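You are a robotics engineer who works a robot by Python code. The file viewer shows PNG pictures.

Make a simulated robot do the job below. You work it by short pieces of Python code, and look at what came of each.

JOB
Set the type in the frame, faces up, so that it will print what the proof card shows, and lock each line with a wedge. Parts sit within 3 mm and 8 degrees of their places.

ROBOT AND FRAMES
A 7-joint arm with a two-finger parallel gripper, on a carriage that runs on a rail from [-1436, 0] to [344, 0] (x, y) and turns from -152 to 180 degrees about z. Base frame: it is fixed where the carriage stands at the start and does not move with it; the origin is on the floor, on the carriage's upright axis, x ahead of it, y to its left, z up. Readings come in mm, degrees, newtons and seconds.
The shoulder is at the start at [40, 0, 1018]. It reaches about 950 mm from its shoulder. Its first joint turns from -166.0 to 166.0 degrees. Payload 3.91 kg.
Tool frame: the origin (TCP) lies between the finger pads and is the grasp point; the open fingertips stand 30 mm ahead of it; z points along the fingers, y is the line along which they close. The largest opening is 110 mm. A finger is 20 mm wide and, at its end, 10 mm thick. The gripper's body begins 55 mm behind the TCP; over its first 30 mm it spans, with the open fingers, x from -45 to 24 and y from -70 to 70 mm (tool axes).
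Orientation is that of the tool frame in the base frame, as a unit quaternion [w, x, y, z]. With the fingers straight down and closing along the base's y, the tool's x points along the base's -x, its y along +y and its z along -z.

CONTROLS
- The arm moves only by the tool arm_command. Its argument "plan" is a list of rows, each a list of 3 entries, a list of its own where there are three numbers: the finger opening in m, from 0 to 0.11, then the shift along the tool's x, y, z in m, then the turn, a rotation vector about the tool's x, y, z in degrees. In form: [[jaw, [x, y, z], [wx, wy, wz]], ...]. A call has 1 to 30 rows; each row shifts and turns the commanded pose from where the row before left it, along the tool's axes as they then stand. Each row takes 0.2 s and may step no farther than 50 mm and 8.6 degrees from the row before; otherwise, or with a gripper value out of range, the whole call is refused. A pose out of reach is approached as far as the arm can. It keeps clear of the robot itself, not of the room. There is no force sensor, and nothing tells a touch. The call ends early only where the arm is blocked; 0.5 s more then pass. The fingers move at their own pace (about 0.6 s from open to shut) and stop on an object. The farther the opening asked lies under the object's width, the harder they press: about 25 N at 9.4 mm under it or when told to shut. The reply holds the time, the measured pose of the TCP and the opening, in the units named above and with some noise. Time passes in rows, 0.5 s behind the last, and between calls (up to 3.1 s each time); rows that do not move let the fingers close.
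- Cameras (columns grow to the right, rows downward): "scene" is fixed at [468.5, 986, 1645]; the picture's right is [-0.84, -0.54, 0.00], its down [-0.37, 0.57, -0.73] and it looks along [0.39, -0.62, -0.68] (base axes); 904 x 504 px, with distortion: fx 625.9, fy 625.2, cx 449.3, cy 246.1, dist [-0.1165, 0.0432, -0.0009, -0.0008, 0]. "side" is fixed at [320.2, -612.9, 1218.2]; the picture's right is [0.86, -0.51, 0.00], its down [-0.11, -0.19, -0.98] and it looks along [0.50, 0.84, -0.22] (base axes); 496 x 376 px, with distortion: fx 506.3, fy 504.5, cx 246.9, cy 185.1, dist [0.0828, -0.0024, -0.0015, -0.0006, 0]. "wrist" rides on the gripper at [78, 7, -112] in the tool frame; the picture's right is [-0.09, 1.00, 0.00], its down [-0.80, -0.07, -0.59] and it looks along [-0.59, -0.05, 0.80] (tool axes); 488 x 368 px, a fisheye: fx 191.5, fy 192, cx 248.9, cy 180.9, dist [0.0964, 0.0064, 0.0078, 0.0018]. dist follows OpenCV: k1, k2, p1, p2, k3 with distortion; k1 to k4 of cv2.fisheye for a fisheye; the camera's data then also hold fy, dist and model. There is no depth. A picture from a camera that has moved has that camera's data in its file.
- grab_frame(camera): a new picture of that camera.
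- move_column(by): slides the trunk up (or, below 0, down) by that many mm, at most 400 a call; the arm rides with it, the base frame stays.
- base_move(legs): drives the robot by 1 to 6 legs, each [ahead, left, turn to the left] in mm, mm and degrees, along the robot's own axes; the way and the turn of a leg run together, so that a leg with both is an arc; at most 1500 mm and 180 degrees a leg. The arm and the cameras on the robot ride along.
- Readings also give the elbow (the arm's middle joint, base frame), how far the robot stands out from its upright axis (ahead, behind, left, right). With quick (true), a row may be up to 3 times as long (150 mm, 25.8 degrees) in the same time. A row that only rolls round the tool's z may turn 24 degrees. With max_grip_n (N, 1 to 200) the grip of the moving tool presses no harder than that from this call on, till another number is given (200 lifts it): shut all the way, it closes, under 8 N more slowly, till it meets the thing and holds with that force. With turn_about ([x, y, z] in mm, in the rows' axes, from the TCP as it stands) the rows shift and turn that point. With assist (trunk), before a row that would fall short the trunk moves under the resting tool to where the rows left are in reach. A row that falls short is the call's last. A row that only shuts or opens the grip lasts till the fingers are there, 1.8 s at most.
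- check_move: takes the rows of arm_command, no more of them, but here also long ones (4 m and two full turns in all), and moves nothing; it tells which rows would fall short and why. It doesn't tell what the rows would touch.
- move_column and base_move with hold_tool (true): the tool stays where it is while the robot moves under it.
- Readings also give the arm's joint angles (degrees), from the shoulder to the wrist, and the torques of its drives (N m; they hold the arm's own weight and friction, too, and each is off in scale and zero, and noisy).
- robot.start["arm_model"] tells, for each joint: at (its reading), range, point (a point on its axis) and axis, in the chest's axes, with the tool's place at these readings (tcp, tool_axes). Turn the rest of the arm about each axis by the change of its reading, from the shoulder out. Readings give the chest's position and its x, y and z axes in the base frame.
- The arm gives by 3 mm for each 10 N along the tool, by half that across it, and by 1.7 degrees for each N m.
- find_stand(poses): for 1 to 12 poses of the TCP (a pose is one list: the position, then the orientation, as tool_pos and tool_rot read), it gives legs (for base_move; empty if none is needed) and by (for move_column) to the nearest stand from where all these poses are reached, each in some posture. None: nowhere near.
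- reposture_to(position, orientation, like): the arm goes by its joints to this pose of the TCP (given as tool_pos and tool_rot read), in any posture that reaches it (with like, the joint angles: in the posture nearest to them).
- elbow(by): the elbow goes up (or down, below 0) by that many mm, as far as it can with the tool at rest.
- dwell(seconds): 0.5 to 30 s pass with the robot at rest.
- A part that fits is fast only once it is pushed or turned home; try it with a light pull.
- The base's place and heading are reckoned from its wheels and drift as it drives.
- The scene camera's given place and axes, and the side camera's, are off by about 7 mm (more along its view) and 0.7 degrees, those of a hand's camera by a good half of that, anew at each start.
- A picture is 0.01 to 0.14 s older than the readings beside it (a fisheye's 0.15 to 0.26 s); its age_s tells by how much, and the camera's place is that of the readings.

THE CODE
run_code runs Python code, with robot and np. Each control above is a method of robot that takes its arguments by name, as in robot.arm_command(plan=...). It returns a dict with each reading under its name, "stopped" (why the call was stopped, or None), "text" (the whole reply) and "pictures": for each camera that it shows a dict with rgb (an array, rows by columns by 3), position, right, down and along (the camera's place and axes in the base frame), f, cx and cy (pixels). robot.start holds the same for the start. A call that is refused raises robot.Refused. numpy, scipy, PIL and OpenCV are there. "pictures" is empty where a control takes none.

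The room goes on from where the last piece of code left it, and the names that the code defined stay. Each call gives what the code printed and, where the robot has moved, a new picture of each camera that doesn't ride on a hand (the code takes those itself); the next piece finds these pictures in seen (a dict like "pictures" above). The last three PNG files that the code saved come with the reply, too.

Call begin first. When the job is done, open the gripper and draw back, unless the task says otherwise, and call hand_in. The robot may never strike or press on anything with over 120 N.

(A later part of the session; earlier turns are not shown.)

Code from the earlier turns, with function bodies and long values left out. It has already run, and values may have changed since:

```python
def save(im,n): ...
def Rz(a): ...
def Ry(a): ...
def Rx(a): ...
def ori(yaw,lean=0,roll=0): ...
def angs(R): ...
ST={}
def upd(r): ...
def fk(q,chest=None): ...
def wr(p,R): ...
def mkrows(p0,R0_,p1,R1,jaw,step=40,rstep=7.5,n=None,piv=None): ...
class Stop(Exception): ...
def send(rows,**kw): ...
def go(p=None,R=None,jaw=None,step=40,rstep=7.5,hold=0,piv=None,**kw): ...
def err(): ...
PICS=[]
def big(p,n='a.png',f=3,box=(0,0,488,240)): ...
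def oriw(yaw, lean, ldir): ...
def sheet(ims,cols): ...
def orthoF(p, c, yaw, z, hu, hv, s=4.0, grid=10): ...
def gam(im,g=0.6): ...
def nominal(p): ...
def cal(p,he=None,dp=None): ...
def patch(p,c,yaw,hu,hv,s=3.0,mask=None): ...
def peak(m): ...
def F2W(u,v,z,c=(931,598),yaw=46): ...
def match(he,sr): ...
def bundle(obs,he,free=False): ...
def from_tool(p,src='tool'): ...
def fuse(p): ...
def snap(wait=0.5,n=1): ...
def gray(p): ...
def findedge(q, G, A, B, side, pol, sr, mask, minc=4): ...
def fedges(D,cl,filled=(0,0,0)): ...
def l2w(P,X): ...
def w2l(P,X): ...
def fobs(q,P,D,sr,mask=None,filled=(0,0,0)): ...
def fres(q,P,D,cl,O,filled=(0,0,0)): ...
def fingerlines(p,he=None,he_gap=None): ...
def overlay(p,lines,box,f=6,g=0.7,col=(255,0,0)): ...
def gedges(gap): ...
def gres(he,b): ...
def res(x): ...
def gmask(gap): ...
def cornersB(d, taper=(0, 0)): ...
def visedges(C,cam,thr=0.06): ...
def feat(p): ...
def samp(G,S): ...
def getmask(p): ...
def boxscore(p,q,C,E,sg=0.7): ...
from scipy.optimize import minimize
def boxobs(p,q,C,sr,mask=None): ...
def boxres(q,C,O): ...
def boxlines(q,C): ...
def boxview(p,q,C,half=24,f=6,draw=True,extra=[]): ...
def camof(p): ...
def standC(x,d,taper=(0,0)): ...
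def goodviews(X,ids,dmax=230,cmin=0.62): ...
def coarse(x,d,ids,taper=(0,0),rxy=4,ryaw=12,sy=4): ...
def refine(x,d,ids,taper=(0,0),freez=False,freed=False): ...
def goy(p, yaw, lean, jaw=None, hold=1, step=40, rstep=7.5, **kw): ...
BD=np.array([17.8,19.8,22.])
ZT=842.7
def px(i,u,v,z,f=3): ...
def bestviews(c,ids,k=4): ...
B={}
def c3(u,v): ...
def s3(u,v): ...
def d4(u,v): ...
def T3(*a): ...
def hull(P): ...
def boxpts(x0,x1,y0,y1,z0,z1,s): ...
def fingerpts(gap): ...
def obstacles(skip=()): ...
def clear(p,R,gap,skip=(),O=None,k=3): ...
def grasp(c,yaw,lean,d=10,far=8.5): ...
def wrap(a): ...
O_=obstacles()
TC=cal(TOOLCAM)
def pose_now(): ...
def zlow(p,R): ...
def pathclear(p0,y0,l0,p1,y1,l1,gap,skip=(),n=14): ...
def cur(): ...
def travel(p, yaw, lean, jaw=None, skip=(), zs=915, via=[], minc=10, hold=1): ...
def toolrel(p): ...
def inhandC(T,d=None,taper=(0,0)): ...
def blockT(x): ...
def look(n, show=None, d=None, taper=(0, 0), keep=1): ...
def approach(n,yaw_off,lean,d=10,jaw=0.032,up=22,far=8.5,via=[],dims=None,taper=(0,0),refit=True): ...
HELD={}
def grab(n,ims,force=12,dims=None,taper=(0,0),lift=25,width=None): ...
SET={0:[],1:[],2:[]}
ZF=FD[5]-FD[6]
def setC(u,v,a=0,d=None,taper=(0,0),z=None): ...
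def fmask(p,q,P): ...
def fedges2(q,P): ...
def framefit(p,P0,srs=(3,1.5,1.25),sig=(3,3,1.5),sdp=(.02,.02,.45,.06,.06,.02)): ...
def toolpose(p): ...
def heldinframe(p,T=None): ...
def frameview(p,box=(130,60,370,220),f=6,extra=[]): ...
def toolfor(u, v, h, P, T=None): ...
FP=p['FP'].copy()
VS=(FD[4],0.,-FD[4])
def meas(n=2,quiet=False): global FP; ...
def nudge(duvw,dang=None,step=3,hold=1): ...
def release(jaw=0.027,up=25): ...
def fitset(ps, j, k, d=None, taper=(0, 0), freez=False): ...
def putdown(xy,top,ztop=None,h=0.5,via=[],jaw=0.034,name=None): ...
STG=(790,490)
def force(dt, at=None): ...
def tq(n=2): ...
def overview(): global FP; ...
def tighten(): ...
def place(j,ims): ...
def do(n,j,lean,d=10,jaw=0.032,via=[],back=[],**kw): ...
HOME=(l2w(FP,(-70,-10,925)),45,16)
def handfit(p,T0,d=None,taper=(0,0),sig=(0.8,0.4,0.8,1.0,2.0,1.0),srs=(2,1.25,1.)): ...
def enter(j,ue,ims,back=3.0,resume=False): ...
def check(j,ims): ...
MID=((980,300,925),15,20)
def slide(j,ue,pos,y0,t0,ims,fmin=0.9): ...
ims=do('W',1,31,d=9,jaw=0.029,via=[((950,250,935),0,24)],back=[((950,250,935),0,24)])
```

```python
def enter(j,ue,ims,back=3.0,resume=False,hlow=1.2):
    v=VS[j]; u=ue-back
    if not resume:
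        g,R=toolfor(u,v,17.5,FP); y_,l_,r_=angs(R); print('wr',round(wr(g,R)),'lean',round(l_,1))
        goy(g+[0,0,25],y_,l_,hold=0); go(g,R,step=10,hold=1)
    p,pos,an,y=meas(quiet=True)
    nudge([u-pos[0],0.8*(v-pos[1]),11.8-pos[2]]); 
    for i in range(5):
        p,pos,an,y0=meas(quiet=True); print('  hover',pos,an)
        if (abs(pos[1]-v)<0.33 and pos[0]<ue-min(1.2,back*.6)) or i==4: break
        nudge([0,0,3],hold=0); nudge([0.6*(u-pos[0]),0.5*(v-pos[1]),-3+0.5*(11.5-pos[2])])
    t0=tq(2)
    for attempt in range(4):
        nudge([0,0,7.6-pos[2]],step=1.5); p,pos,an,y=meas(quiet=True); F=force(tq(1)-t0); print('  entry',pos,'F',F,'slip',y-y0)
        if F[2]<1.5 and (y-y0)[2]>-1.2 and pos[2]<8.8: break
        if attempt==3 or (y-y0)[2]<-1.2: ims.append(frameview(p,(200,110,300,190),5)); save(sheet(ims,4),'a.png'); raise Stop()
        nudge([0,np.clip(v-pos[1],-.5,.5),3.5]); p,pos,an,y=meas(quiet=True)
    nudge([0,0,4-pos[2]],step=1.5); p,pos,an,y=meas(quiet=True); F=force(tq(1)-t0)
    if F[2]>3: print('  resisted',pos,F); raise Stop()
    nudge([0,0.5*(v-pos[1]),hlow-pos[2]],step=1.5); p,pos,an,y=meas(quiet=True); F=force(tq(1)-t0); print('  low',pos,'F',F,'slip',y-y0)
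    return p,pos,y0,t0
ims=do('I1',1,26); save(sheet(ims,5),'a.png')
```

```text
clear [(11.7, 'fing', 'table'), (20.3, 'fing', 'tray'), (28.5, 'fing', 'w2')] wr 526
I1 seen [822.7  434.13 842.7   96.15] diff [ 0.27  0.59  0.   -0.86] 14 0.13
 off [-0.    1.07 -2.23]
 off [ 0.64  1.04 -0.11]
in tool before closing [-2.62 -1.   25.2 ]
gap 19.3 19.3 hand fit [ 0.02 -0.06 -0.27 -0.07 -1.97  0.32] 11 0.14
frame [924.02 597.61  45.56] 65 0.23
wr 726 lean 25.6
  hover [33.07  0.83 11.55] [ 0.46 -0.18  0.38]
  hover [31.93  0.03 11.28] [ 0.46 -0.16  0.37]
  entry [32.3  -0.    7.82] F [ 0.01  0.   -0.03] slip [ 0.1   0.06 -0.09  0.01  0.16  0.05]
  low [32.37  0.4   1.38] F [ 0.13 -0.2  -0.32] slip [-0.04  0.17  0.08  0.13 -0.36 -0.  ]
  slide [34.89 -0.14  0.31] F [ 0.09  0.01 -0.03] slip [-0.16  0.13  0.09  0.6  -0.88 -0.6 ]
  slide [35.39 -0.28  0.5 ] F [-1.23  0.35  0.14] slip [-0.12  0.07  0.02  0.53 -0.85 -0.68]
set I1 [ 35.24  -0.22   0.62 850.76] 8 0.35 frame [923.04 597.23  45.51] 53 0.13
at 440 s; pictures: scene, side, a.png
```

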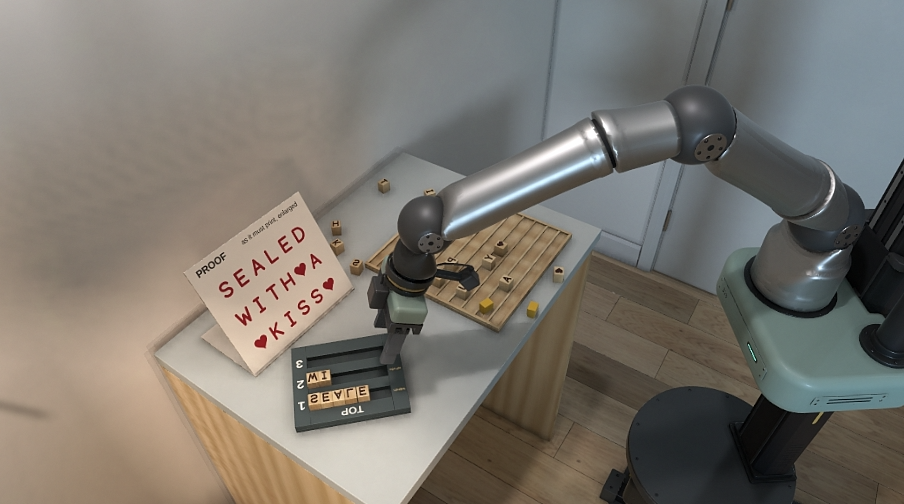

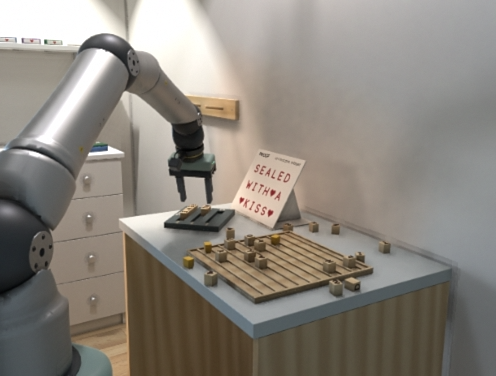

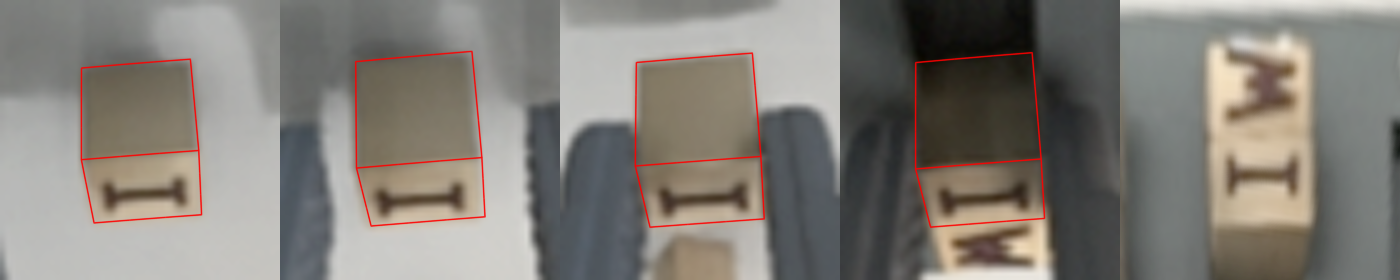

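```python
STG=(795,480)
ims=approach('T',180,28,via=[MID]); grab('T',ims); tighten()
putdown(STG,48,via=[MID],h=0.0)
ims+=approach('T',0,22); grab('T',ims); tighten()
save(sheet(ims,4),'a.png')
place(1,ims); save(sheet(ims,4),'a.png')
```

```text
clear [(11.7, 'fing', 'table'), (37.0, 'fing', 'wall'), (38.8, 'fing', 'I2')] wr 718
T seen [1185.25  171.14  842.7  -102.29] diff [ 2.1  -0.04  0.   -0.06] 14 0.31
 off [-0.85  0.65 -2.83]
 off [ 0.32 -0.67 -0.1 ]
in tool before closing [-3.08 -0.89 25.78]
gap 19.5 19.5 hand fit [-0.06  0.28 -0.5   0.27  1.34 -0.09] 9 0.18
put [806.12 470.34 863.45] 138.01674193559018 28.408811026090156 0.10365834959554551 [(11.3, 'fing', 'table'), (49.5, 'body', 'w2'), (52.3, 'fing', 'tray')] 631
 slip [-0.1  -0.21  0.12 -0.32  1.23  0.12] 8 0.17
 down [-0.01  0.24  0.  ] [ 0.1   1.22 -0.75  0.87 -0.18  0.1   0.  ]
clear [(11.7, 'fing', 'table'), (56.6, 'fing', 'frame'), (68.6, 'body', 'frame')] wr 626
T seen [794.82 480.67 842.7   48.05] diff [-0.21  0.37 -0.    0.05] 14 0.35
 off [-0.54  1.19 -2.23]
 off [-0.3  -0.93  0.33]
in tool before closing [-3.61 -0.99 24.31]
gap 19.5 19.5 hand fit [ 0.01 -0.14  0.42 -0.38  1.14  0.64] 11 0.12
frame [924.09 597.91  45.48] 63 0.22
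wr 721 lean 22.0
  hover [13.83 -0.32 10.53] [0.21 0.12 0.1 ]
  entry [13.89 -0.31  8.12] F [ 0.1   0.13 -0.29] slip [-0.05  0.02  0.08 -0.29 -0.05  0.23]
  low [13.24  0.26  1.61] F [ 0.19 -1.48  0.1 ] slip [-0.19 -0.05  0.17  0.24 -0.6  -0.26]
  slide [17.63  0.09  0.35] F [-2.15  1.93 -0.74] slip [-0.17 -0.11  0.06  0.82 -0.81 -0.69]
set T [ 17.22   0.27  -0.72 850.76] 7 0.28 frame [924.05 597.13  45.48] 57 0.18
at 501 s; pictures: scene, side, a.png
```

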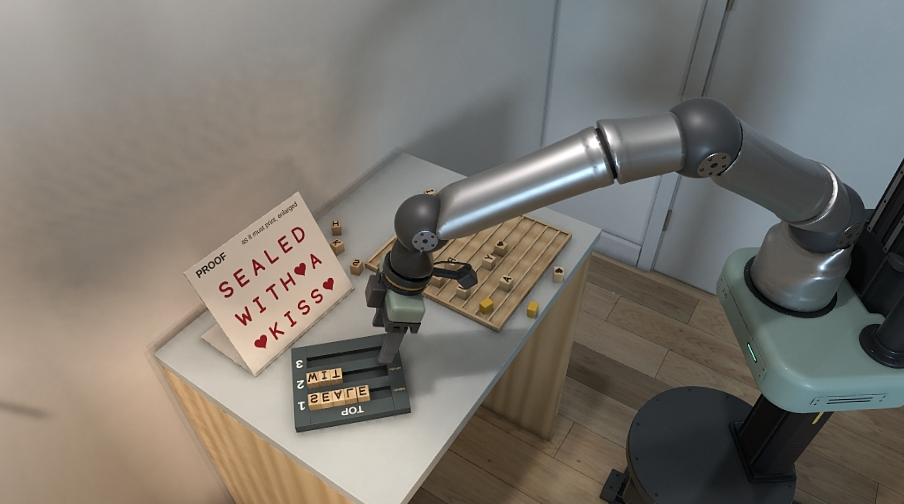

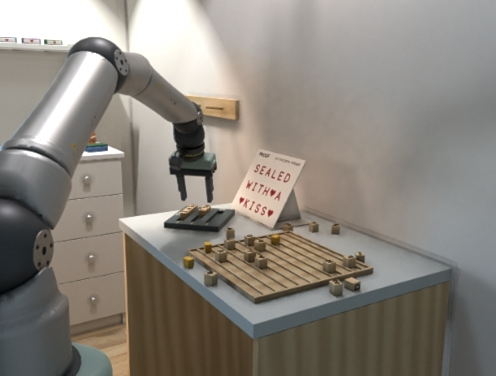

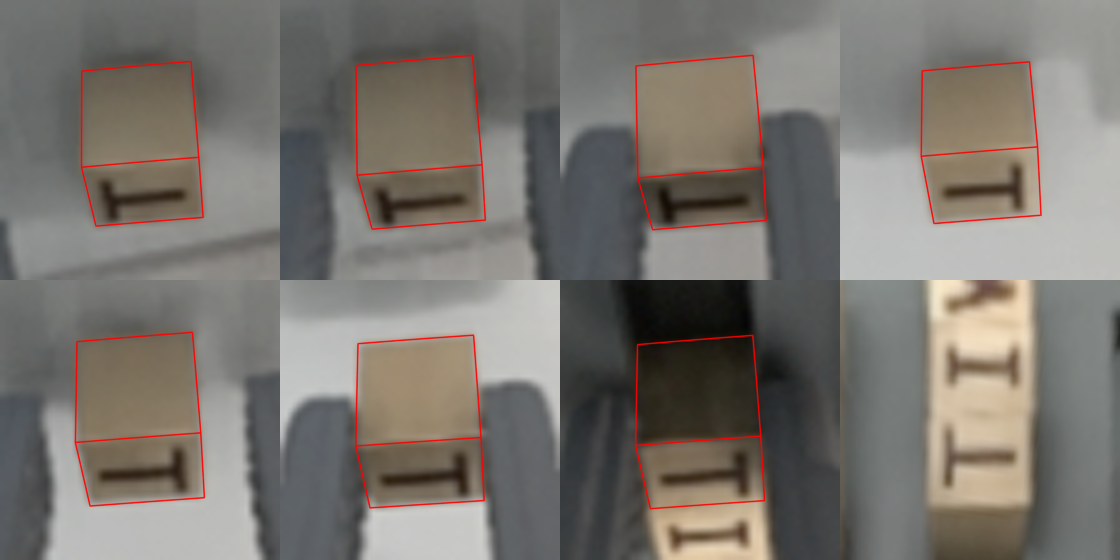

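```python
MID2=((1040,240,915),35,36)
ims=approach('H',0,39,via=[MID,MID2],up=20); grab('H',ims); tighten()
putdown(STG,130,via=[MID2],h=0.2)
ims+=approach('H',0,20); grab('H',ims); tighten()
save(sheet(ims,4),'a.png')
place(1,ims); save(sheet(ims,4),'a.png')
```

```text
clear [(11.7, 'fing', 'table'), (12.1, 'fing', 'K'), (30.3, 'fing', 'wall')] wr 723
H seen [1178.24  332.03  842.7   131.33] diff [ 0.31 -0.57 -0.    1.05] 14 0.09
 off [-0.25 -0.64 -2.32]
 off [-0.22 -0.35 -0.36]
in tool before closing [ 0.98 -0.15 24.9 ]
gap 19.2 19.2 hand fit [-0.92 -0.08  1.7  -0.21  3.41  0.29] 10 0.3
put [783.6  470.32 862.35] 40.234170109835375 38.76404547274269 -0.1316504937481024 [(11.6, 'fing', 'table'), (39.4, 'body', 'w2'), (48.4, 'fing', 'tray')] 477
 slip [-0.48 -0.12  1.86 -0.27  2.68 -0.11] 10 0.24
 down [-0.22 -0.68  0.49] [ 0.11  0.73  0.49  0.2  -0.07 -0.01  0.  ]
clear [(11.7, 'fing', 'table'), (55.8, 'fing', 'w2'), (56.7, 'fing', 'tray')] wr 539
H seen [795.23 480.59 842.7  130.39] diff [ 0.47  1.13 -0.    0.39] 14 0.27
 off [-0.43 -0.94 -2.85]
 off [ 0.97 -0.45  0.14]
in tool before closing [-3.28  0.57 24.28]
gap 19.5 19.5 hand fit [-0.18 -0.06  0.62 -0.26  0.02  0.04] 11 0.12
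frame [924.6  597.55  45.48] 62 0.21
wr 710 lean 20.2
  hover [-3.23  0.45 11.9 ] [ 0.33 -0.24  0.22]
  hover [-4.33 -0.19 11.88] [ 0.39 -0.24  0.21]
  entry [-3.27 -0.38  7.84] F [ 0.05 -0.15 -0.12] slip [ 0.01  0.01 -0.01 -0.02  0.49 -0.04]
  low [-4.43 -0.08  1.88] F [ 0.19 -0.1  -0.14] slip [ 0.04  0.03 -0.08  0.28 -0.   -0.22]
  slide [-1.1   0.29  0.54] F [-0.11 -1.78 -0.38] slip [-0.1  -0.11  0.13  0.1  -0.28 -0.69]
  slide [-0.17  0.26  0.58] F [ 0.26 -0.05 -0.22] slip [-0.08 -0.05 -0.02  0.36 -0.24 -0.89]
  slide [0.38 0.16 0.3 ] F [-0.23 -0.13 -0.03] slip [-0.13  0.09  0.11 -0.42 -0.33  0.09]
  slide [0.85 0.04 0.38] F [-1.62 -0.1  -0.17] slip [-0.09  0.07  0.02 -0.16 -0.32 -0.05]
set H [ -0.55   0.31  -0.01 850.77] 8 0.41 frame [924.33 597.71  45.49] 68 0.19
at 564 s; pictures: scene, side, a.png
```

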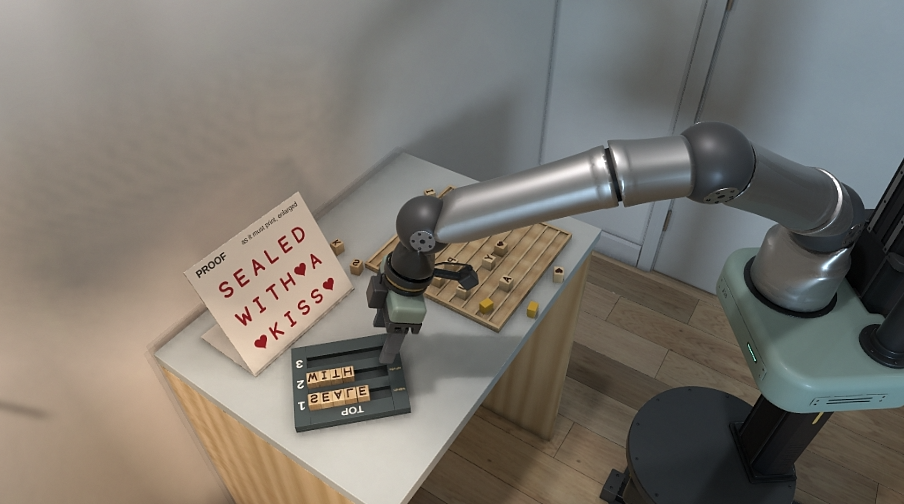

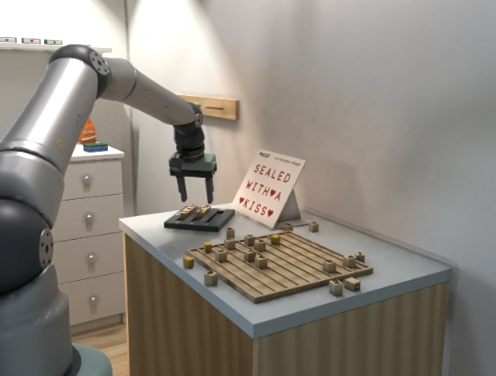

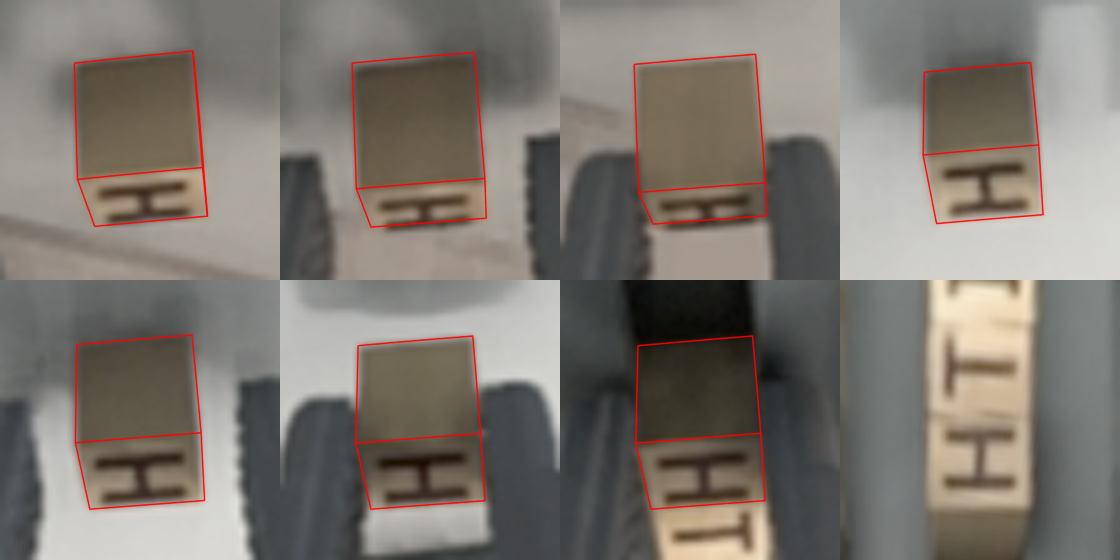

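```python
print(ST['r']['text'])
ims=do('h1',1,20); save(sheet(ims,5),'a.png'); print(ST['q'],ST['r']['elbow'])
```

```text
time: 564.3
tool_pos: [882.4, 541.1, 922.4]
tool_rot: [0.146, -0.382, 0.911, 0.062]
finger_gap: 60.4
joint angles: [-27.2, 53.7, -32.4, 64.5, 33.5, 51.3, -17.6]
joint torques: [0.42, -23.54, -4.89, -7.67, 0.08, -0.3, 0.08]
elbow: [550.1, 300.6, 1214.5]
joints allow a turn about the tool's z of: [200.0, -190.0]
trunk travel left (down, up): [-463.0, 127.0]
robot x, y, heading: [342.8, -0.5, 34.9]
stands out: [777.0, 1701.0, 1237.0, 215.0]
chest position: [345.3, 1.1, 1017.1]
chest axes: [[0.8199, 0.5725, -0.0003], [-0.5725, 0.8199, -0.0002], [0.0002, 0.0003, 1.0]]
clear [(11.7, 'fing', 'table'), (25.2, 'fing', 'frame'), (27.8, 'fing', 'tray')] wr 620
h1 seen [925.38 438.03 842.7  159.15] diff [ 0.16  0.11 -0.    0.31] 14 0.16
 off [ 0.55 -0.35 -0.86]
 off [-0.16  0.79  0.17]
in tool before closing [-3.41  0.37 24.3 ]
gap 19.1 19.1 hand fit [-0.05 -0.11  0.38 -0.26  0.74  0.  ] 11 0.13
frame [923.85 597.77  45.46] 64 0.24
wr 692 lean 20.2
  hover [-22.05  -0.57  12.45] [0.35 0.   0.11]
  hover [-21.52  -0.6   11.91] [0.31 0.05 0.11]
  hover [-21.43  -0.17  10.93] [0.36 0.01 0.1 ]
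  entry [-21.91   0.33   8.52] F [ 0.13 -0.72  2.21] slip [ 0.01 -0.01  0.02 -0.2   0.26 -0.04]
  entry [-22.05   0.29   8.01] F [ 0.17 -0.19  0.18] slip [-0.   -0.   -0.   -0.15  0.32 -0.09]
  low [-21.46   0.25   1.37] F [-0.04 -0.06  0.02] slip [-0.08  0.06 -0.   -0.23 -0.14  0.01]
  slide [-18.93  -0.24   1.42] F [ 0.18 -0.03 -0.23] slip [-0.02  0.03 -0.02 -0.14 -0.07 -0.01]
  slide [-18.3   -0.16   0.46] F [ 0.05  0.09 -0.22] slip [ 0.01 -0.04 -0.13  0.1  -0.27 -0.23]
  slide [-17.93  -0.15   0.52] F [-0.36 -0.16 -0.26] slip [-0.03  0.   -0.03 -0.11 -0.22 -0.09]
  slide [-17.42  -0.34   0.56] F [-1.57  0.02 -0.23] slip [-0.19  0.04  0.25 -0.51 -0.23  0.08]
  seat [-17.61  -0.38  -0.16] F [-0.84 -0.04  0.28]
set h1 [-18.66  -0.24   1.82 850.76] 6 0.49 frame [924.17 597.89  45.43] 63 0.15
[-27.6  54.1 -33.6  64.   34.5  52.1 -17.5] [546.2, 302.7, 1211.6]
at 606 s; pictures: scene, side, a.png
```

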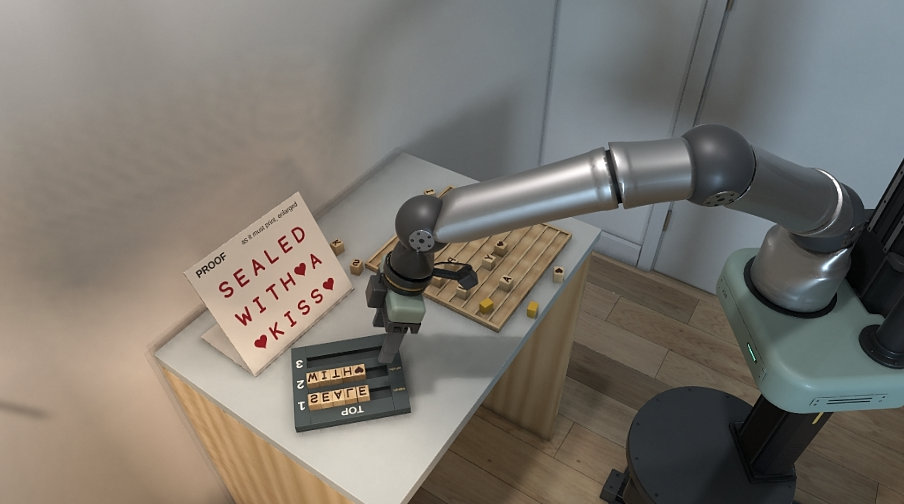

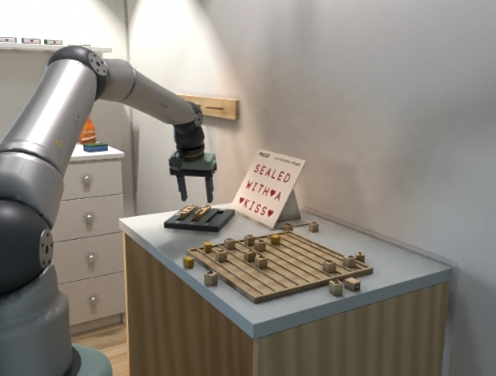

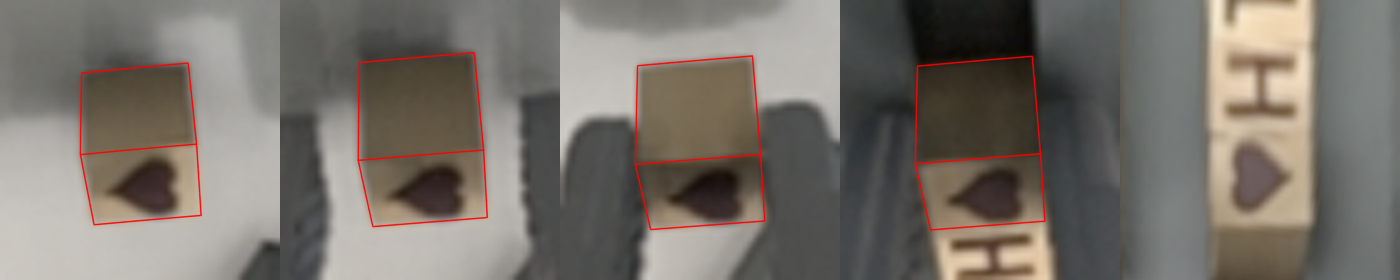

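```python
r=upd(robot.elbow(by=60)); print(ST['q'],r['elbow'],err())
GZ=0.9
def gpatch(i,x,h=8.2):
    I,m=patch(camof(PICS[i]),np.array([x[0],x[1],x[2]+GZ]),x[3],h,h-0.6,3.0,getmask(PICS[i])); I=np.log(I+10); return (I-I.mean())/I.std(),m.min()
TPL={'A':np.mean([gpatch(i,(753.9,368.8,ZT,-152.2))[0] for i in(23,25,24)],0),'h':np.mean([gpatch(i,(925.3,438.0,ZT,159))[0] for i in(33,4,13)],0)}
def glyphfit(x,tp,ids,freez=True):
    x=np.array(x,float); T=TPL[tp]; T=(T-T.mean())/T.std()
    best=max((sum((gpatch(i,x+[a,b,0,0])[0]*T).mean() for i in ids),a,b) for a in np.arange(-4,4.1,1) for b in np.arange(-4,4.1,1)); x=x+[best[1],best[2],0,0]
    f=lambda y:-sum((gpatch(i,x+y*[1,1,freez,3])[0]*T).mean() for i in ids)/len(ids)
    s=minimize(f,np.zeros(4),method='Nelder-Mead',options=dict(initial_simplex=np.vstack([np.zeros(4),np.eye(4)*.7]),xatol=.02,fatol=1e-4))
    return x+s.x*[1,1,freez,3],-s.fun
for n,tp in(('A1','A'),('h2','h')):
    ids=bestviews(B[n],range(35),5); x,sc_=glyphfit(B[n],tp,ids); print(n,ids,x,sc_); B[n]=x
travel([850,260,915],-60,5,jaw=0.08); a=snap(n=3)
travel([850,230,905],-90,10); b=snap(n=3)
ims=[]
for n,tp in(('A1','A'),('h2','h')):
    ids=bestviews(B[n],list(range(35))+[a['id'],b['id']],6); x,sc_=glyphfit(B[n],tp,ids); print(n,ids,x,sc_); B[n]=x
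    ims+=[boxview(PICS[i],camof(PICS[i]),standC(x,BD),22) for i in ids[:5]]
save(sheet(ims,5),'a.png'); big(b,'b.png')
```

```text
[-16.6  50.6 -11.2  63.9  11.5  48.2  -5.7] [583.8, 268.5, 1230.1] (array([ 2.61,  0.69, -0.8 ]), array([0.23, 0.03, 0.16]))
A1 [24, 22, 0] [817.13 287.22 851.08  -2.52] 0.9379251599311829
h2 [34, 24, 1, 26, 0] [871.81 213.21 849.93   0.75] 0.9446328282356262
A1 [253, 252, 24, 22, 0] [817.3  287.03 851.13  -2.66] 0.9312393069267273
h2 [34, 253, 24, 1, 252, 26] [871.54 212.91 850.31   0.63] 0.9356722831726074
at 615 s; pictures: scene, side, a.png, b.png
```

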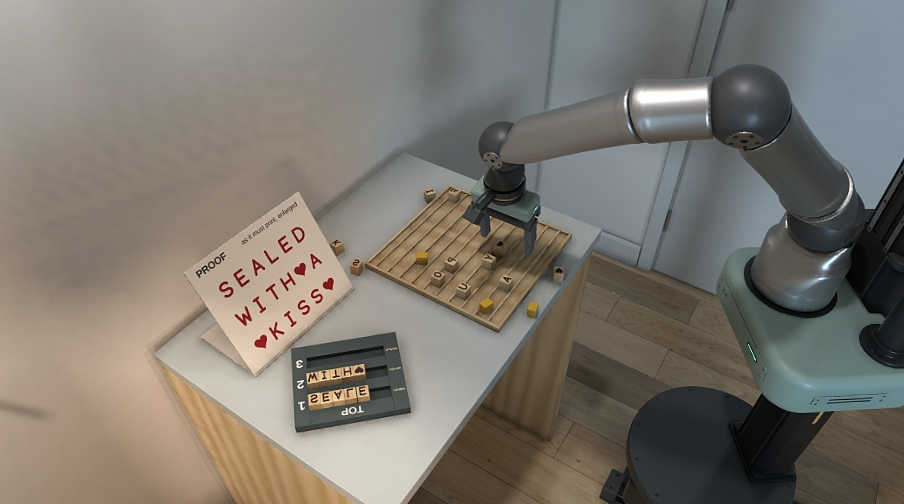

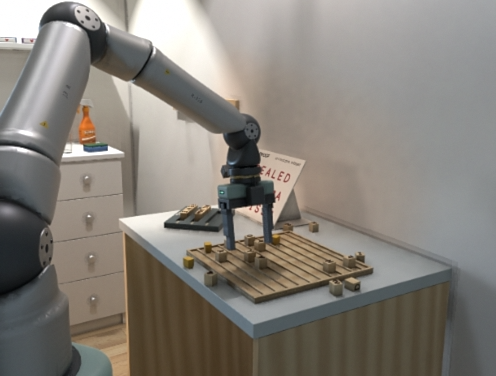

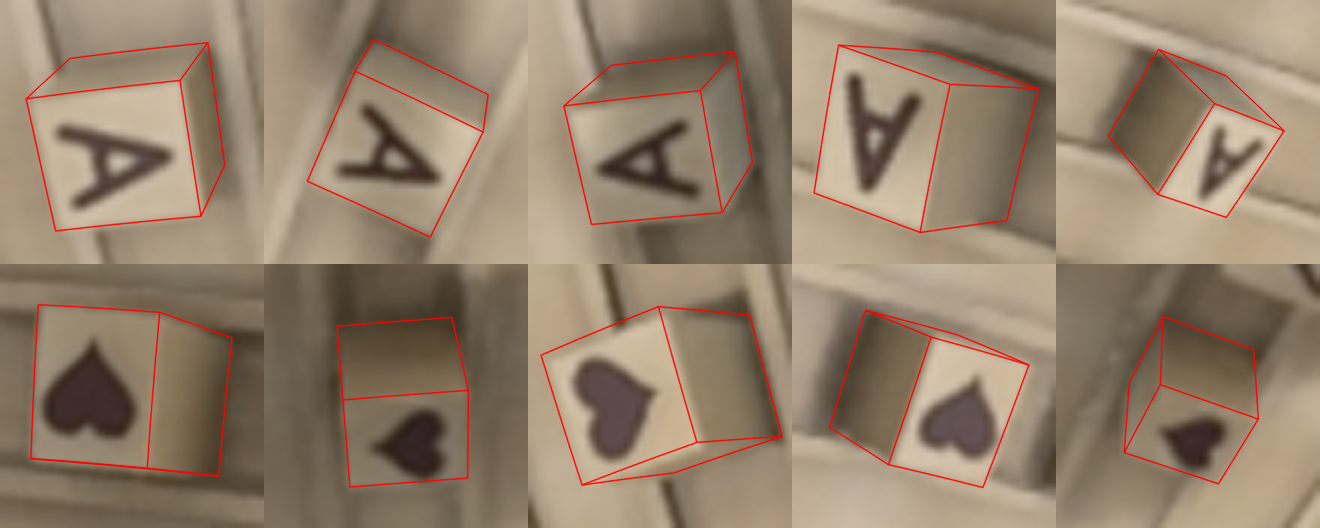

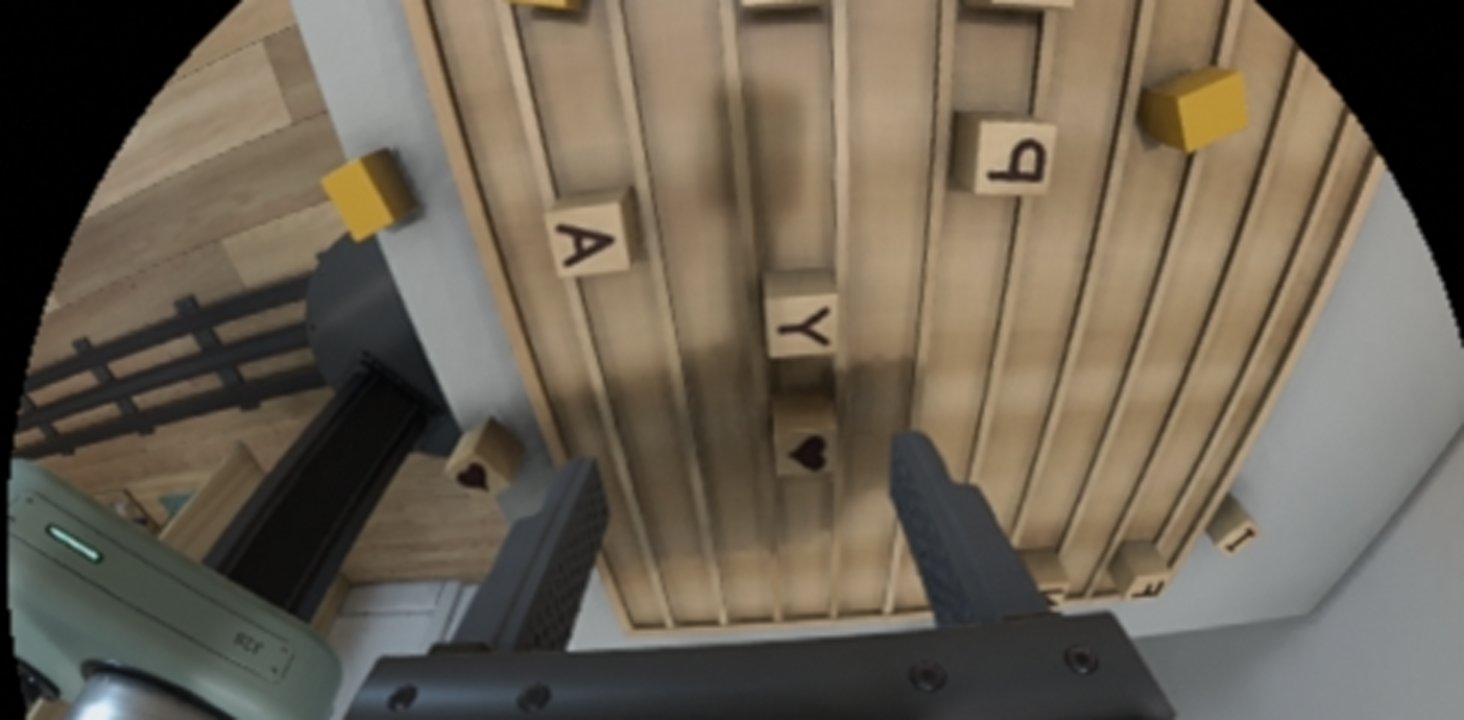

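```python
for n,tp in(('A1','A'),('h2','h')):
    x=B[n].copy(); x[2]=850.7; B[n],sc_=glyphfit(x,tp,bestviews(x,list(range(35))+[a['id'],b['id']],6),freez=False); print(B[n],sc_)
ims=approach('A1',0,20,refit=False); grab('A1',ims); tighten(); save(sheet(ims,5),'a.png')
travel((830,400,925),0,20)
place(1,ims); save(sheet(ims,5),'a.png')
```

```text
[817.34 287.   850.7   -2.45] 0.9191986918449402
[871.47 212.94 850.7    0.58] 0.9304060935974121
clear [(7.7, 'fing', 'tray'), (17.4, 'fing', 'Y'), (19.7, 'fing', 'table')] wr 564
A1 seen [819.99 286.44 850.7    0.72] diff [ 2.65 -0.56 -0.    3.17] 10 0.34
 off [-0.15 -0.6  -2.59]
 off [ 0.26 -0.18  0.42]
in tool before closing [-3.19  0.02 23.73]
gap 19.2 19.2 hand fit [ 0.24 -0.02  0.04 -0.06  1.77  0.09] 11 0.06
frame [924.47 597.77  45.56] 63 0.24
wr 674 lean 20.4
  hover [-40.56  -0.28  12.94] [0.24 0.11 0.52]
  entry [-40.36  -0.29   7.45] F [-0.14  0.11 -0.06] slip [-0.1   0.02 -0.15 -0.07  0.96  0.05]
  low [-40.41  -0.33   0.85] F [ 0.23 -0.09 -0.26] slip [-0.21  0.06  0.06 -0.38  0.03  0.23]
  slide [-37.12  -0.22   0.32] F [-0.02  0.06  0.14] slip [-0.05 -0.05 -0.24  0.22  0.08 -0.26]
  slide [-36.26  -0.47   0.33] F [-0.3 -0.1 -0.1] slip [-0.1  -0.02 -0.17  0.54  0.05 -0.34]
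  slide [-35.71  -0.58   0.37] F [-1.36  0.3  -0.19] slip [-0.13 -0.07 -0.18  0.19 -0.04  0.02]
set A1 [-36.69  -0.12   0.77 850.76] 7 0.28 frame [924.2  597.55  45.53] 62 0.12
at 651 s; pictures: scene, side, a.png
```

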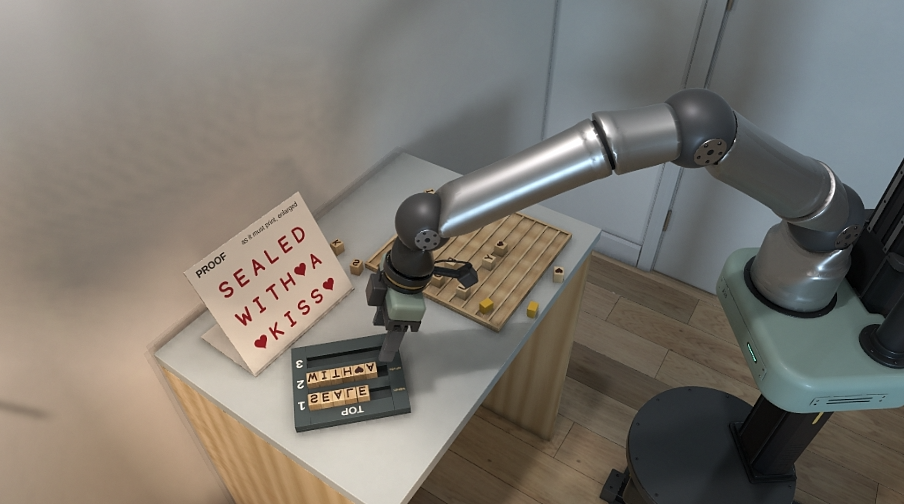

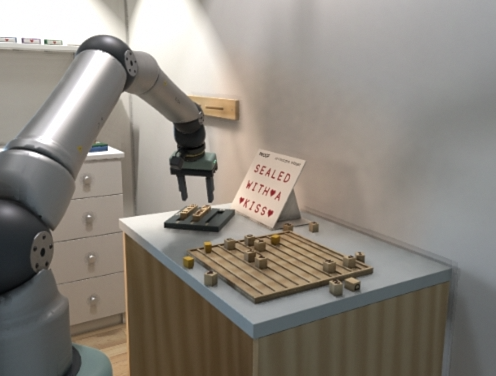

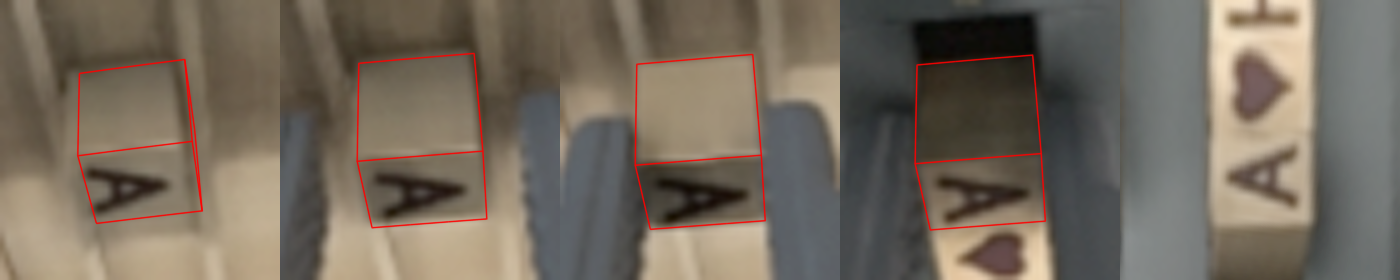

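```python
ims=approach('h2',0,31,refit=False,via=[((850,350,925),-20,20)]); grab('h2',ims); tighten(); save(sheet(ims,5),'a.png')
travel((850,380,925),-10,20)
place(2,ims); save(sheet(ims,5),'a.png')
O_=obstacles(('K',)); x=B['K']
for yaw in(-9.4,10,20,32.6):
    for lean in(34,38,42):
        g,R=grasp(x,yaw,lean,10,far=8.5); print(yaw,lean,round(wr(g,R)),clear(g,R,36,O=O_))
```

```text
clear [(7.7, 'fing', 'tray'), (13.9, 'fing', 'Y'), (19.7, 'fing', 'table')] wr 583
h2 seen [872.05 221.82 850.7   -4.56] diff [ 0.58  8.88  0.   -5.14] 11 0.39
 off [-0.49 -0.06 -2.27]
 off [-0.38  0.34  0.14]
in tool before closing [-2.26 -0.15 25.53]
gap 19.5 19.5 hand fit [ 0.69 -0.16 -0.03 -0.25  2.05  1.39] 11 0.16
frame [924.01 597.67  45.46] 59 0.26
wr 725 lean 31.1
frame fit doubtful [924.18 597.45  45.5 ] 21 0.07328162193616473
Traceback (most recent call last):
  File "code46", line 4, in <module>
    place(2,ims); save(sheet(ims,5),'a.png')
    ~~~~~^^^^^^^
  File "code34", line 62, in place
    overview(); p,pos,y0,t0=enter(j,ue,ims); pos=slide(j,ue,pos,y0,t0,ims)
                            ~~~~~^^^^^^^^^^
  File "code40", line 7, in enter
    p,pos,an,y=meas(quiet=True)
               ~~~~^^^^^^^^^^^^
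  File "code29", line 6, in meas
    if k<25 or rms>0.5 or np.linalg.norm(P[:2]-FP[:2])>3: print('frame fit doubtful',P,k,rms); save(frameview(p),'a.png'); raise Stop()
                                                                                                                           ^^^^^^^^^^^^
Stop
at 674 s; pictures: scene, side, a.png
```

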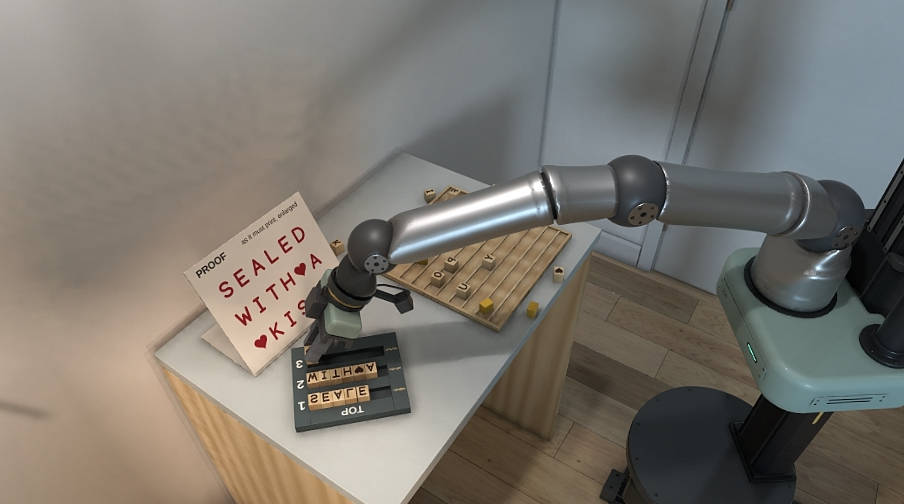

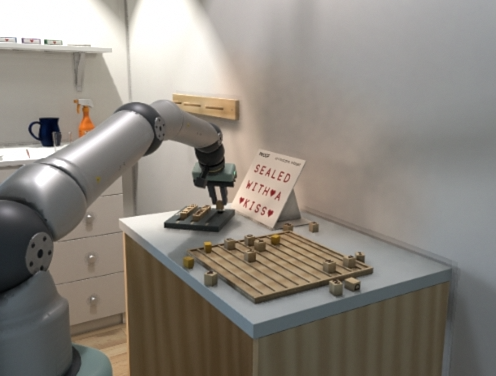

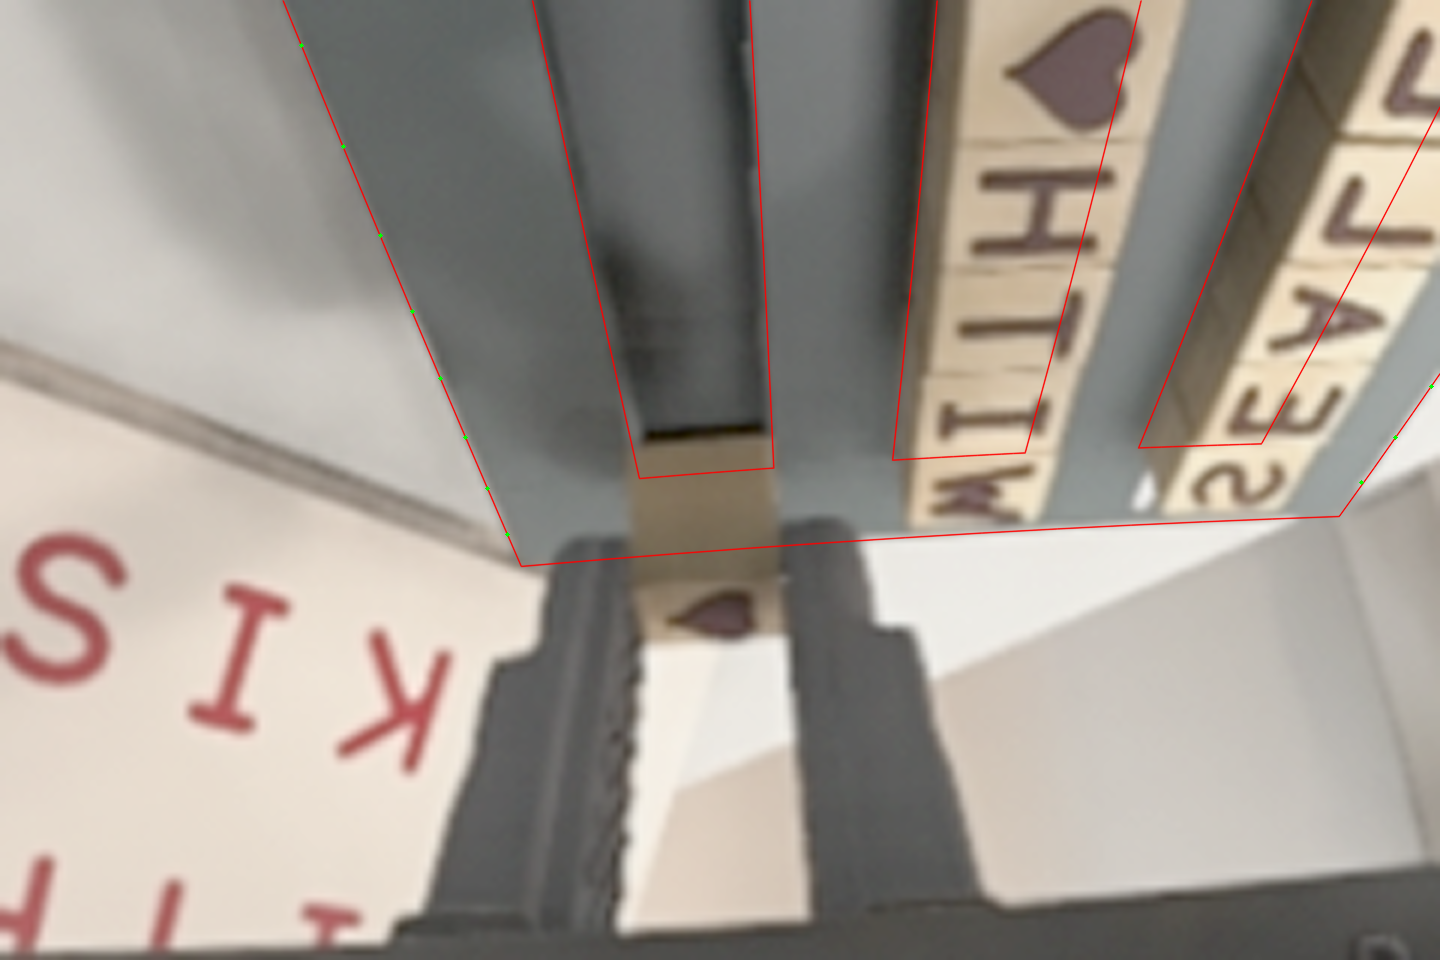

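```python
def meas(n=2,quiet=False):
    global FP
    p=snap(n=n); P,k,rms,dp=framefit(p,FP,sig=(0.8,0.8,0.15))
    if k<14 or rms>0.5 or np.linalg.norm(P[:2]-FP[:2])>3: print('frame fit doubtful',P,k,rms); save(frameview(p),'a.png'); raise Stop()
    FP=0.8*FP+0.2*P
    pos,an,C=heldinframe(p); _,y,k2,r2=handfit(p,HELD['T'],HELD['d'],HELD['taper'],sig=(0.8,0.4,0.8,1,1,1))
    if not quiet: print('  at',pos,'ang',an,'| frame',P,k,round(rms,2),'| slip',y,k2,round(r2,2))
    return p,pos,an,y
def check(j,ims):
    u=SET[j][-1][1]
    l=28 if u>25 else 22
    goy(l2w(FP,(u-6,VS[j],915)),FP[2],max(l,cur()[2]-2),jaw=0.06); p=snap(n=3); P,k,rms,dp=framefit(p,FP,sig=(.8,.8,.15))
    y,k2,r2=fitset([p],j,len(SET[j])-1); print('set',SET[j][-1][0],y,k2,round(r2,2),'frame',P,k,round(rms,2))
    SET[j][-1][1:]=[float(v) for v in y[:3]]
    ims.append(gam(orthoF(camof(p),l2w(P,(u+8,VS[j],0)),P[2],ZF+22,28,28,5,0)))
    goy(l2w(FP,(-70,-10,925)),45,18,hold=0)
j=2; ue=53.5
p,pos,y0,t0=enter(j,ue,ims,resume=True); pos=slide(j,ue,pos,y0,t0,ims)
n=release(); SET[j].append([n,ue,VS[j],0]); check(j,ims); save(sheet(ims,5),'a.png')
O_=obstacles(('K',)); x=B['K']
for yaw in(-9.4,10,20,32.6):
    for lean in(34,38,42):
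        g,R=grasp(x,yaw,lean,10,far=8.5); print(yaw,lean,round(wr(g,R)),clear(g,R,36,O=O_))
```

```text
hover [ 51.35 -40.28  11.23] [0.3  0.12 0.01]
  hover [ 50.15 -39.97  12.34] [0.31 0.12 0.04]
  entry [ 50.34 -40.1    7.24] F [ 0.06 -0.01 -0.14] slip [-0.07  0.01  0.13  0.08 -0.13 -0.09]
  low [ 50.65 -39.69   1.17] F [ 0.18 -0.04 -0.38] slip [-0.21  0.02  0.29  0.15 -0.38 -0.26]
  slide [ 52.56 -40.12   0.65] F [ 0.04 -0.05  0.09] slip [-0.19  0.01  0.32  0.2  -0.4  -0.11]
  slide [ 52.53 -40.06   0.75] F [ 0.15  0.08 -0.07] slip [-0.23  0.04  0.27  0.4  -0.58 -0.34]
  slide [ 53.7  -40.22  -0.24] F [-0.66  0.07 -0.63] slip [-0.4   0.02  0.51 -0.07 -0.9  -0.01]
  slide [ 53.72 -40.22  -0.04] F [-1.38 -0.01 -0.11] slip [-0.33  0.06  0.46 -0.09 -0.59 -0.11]
set h2 [ 52.93 -39.92   0.84 850.76] 8 0.34 frame [924.11 597.86  45.47] 28 0.06
-9.4 34 736 [(-16.8, 'body', 'card'), (11.7, 'fing', 'table'), (15.3, 'fing', 'card')]
-9.4 38 727 [(-14.0, 'body', 'card'), (11.7, 'fing', 'table'), (14.9, 'fing', 'card')]
-9.4 42 718 [(-11.3, 'body', 'card'), (11.7, 'fing', 'table'), (14.5, 'fing', 'card')]
10 34 715 [(1.7, 'body', 'card'), (11.7, 'fing', 'table'), (23.4, 'fing', 'card')]
10 38 703 [(4.2, 'body', 'card'), (11.7, 'fing', 'table'), (22.6, 'fing', 'S2')]
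10 42 693 [(6.9, 'body', 'card'), (11.7, 'fing', 'table'), (21.7, 'fing', 'S2')]
20 34 710 [(9.0, 'body', 'card'), (11.7, 'fing', 'table'), (20.6, 'fing', 'S2')]
20 38 698 [(11.5, 'body', 'card'), (11.7, 'fing', 'table'), (20.6, 'fing', 'S2')]
20 42 687 [(11.7, 'fing', 'table'), (14.0, 'body', 'card'), (19.5, 'body', 'w3')]
32.6 34 711 [(11.7, 'fing', 'table'), (17.4, 'fing', 'S2'), (20.1, 'body', 'card')]
32.6 38 699 [(11.7, 'fing', 'table'), (17.6, 'fing', 'S2'), (22.5, 'body', 'card')]
32.6 42 688 [(11.7, 'fing', 'table'), (17.2, 'fing', 'S2'), (19.5, 'body', 'w3')]
at 695 s; pictures: scene, side, a.png
```

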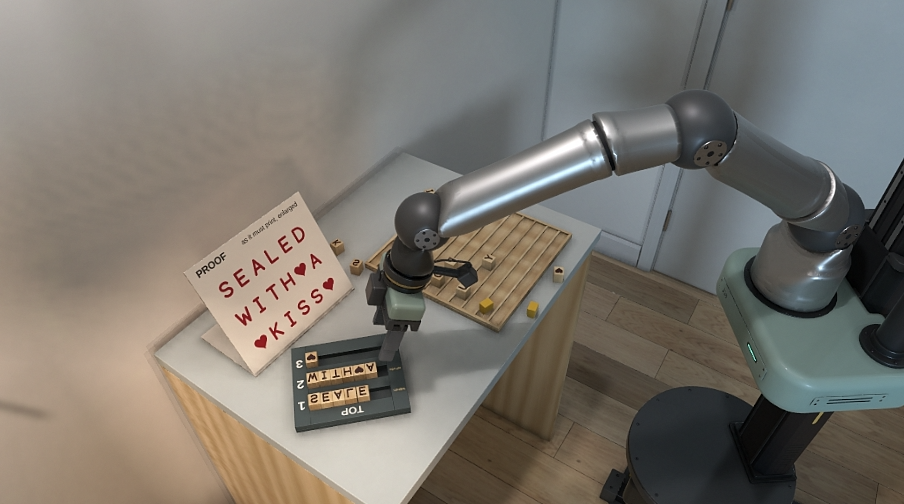

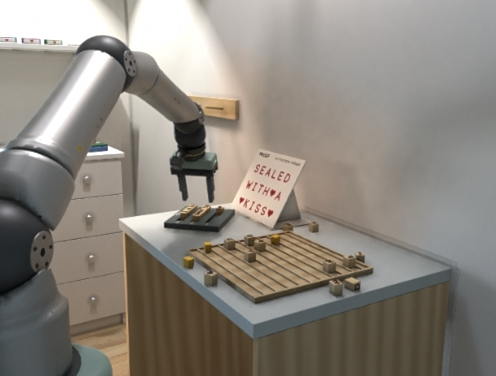

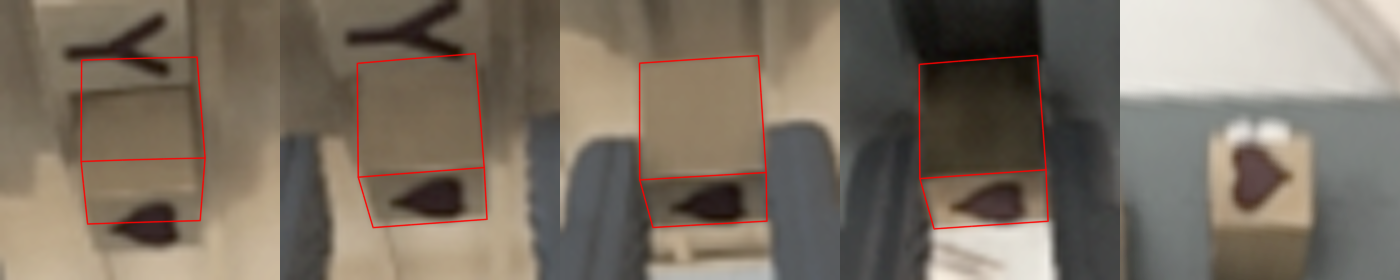

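```python
ims=approach('K',42,32,d=13,jaw=0.040,far=15,via=[MID,((1040,280,915),30,32)])
save(sheet(ims,5),'a.png'); big(PICS[-1],'b.png')
```

```text
clear [(8.7, 'fing', 'table'), (15.1, 'body', 'card'), (19.3, 'fing', 'S2')] wr 722
K seen [1140.75  374.32  842.7    80.26] diff [ 0.77  0.28 -0.   -0.38] 16 0.2
 off [-0.37 -1.69 -2.18]
 off [0.41 0.19 0.58]
at 705 s; pictures: scene, side, a.png, b.png
```

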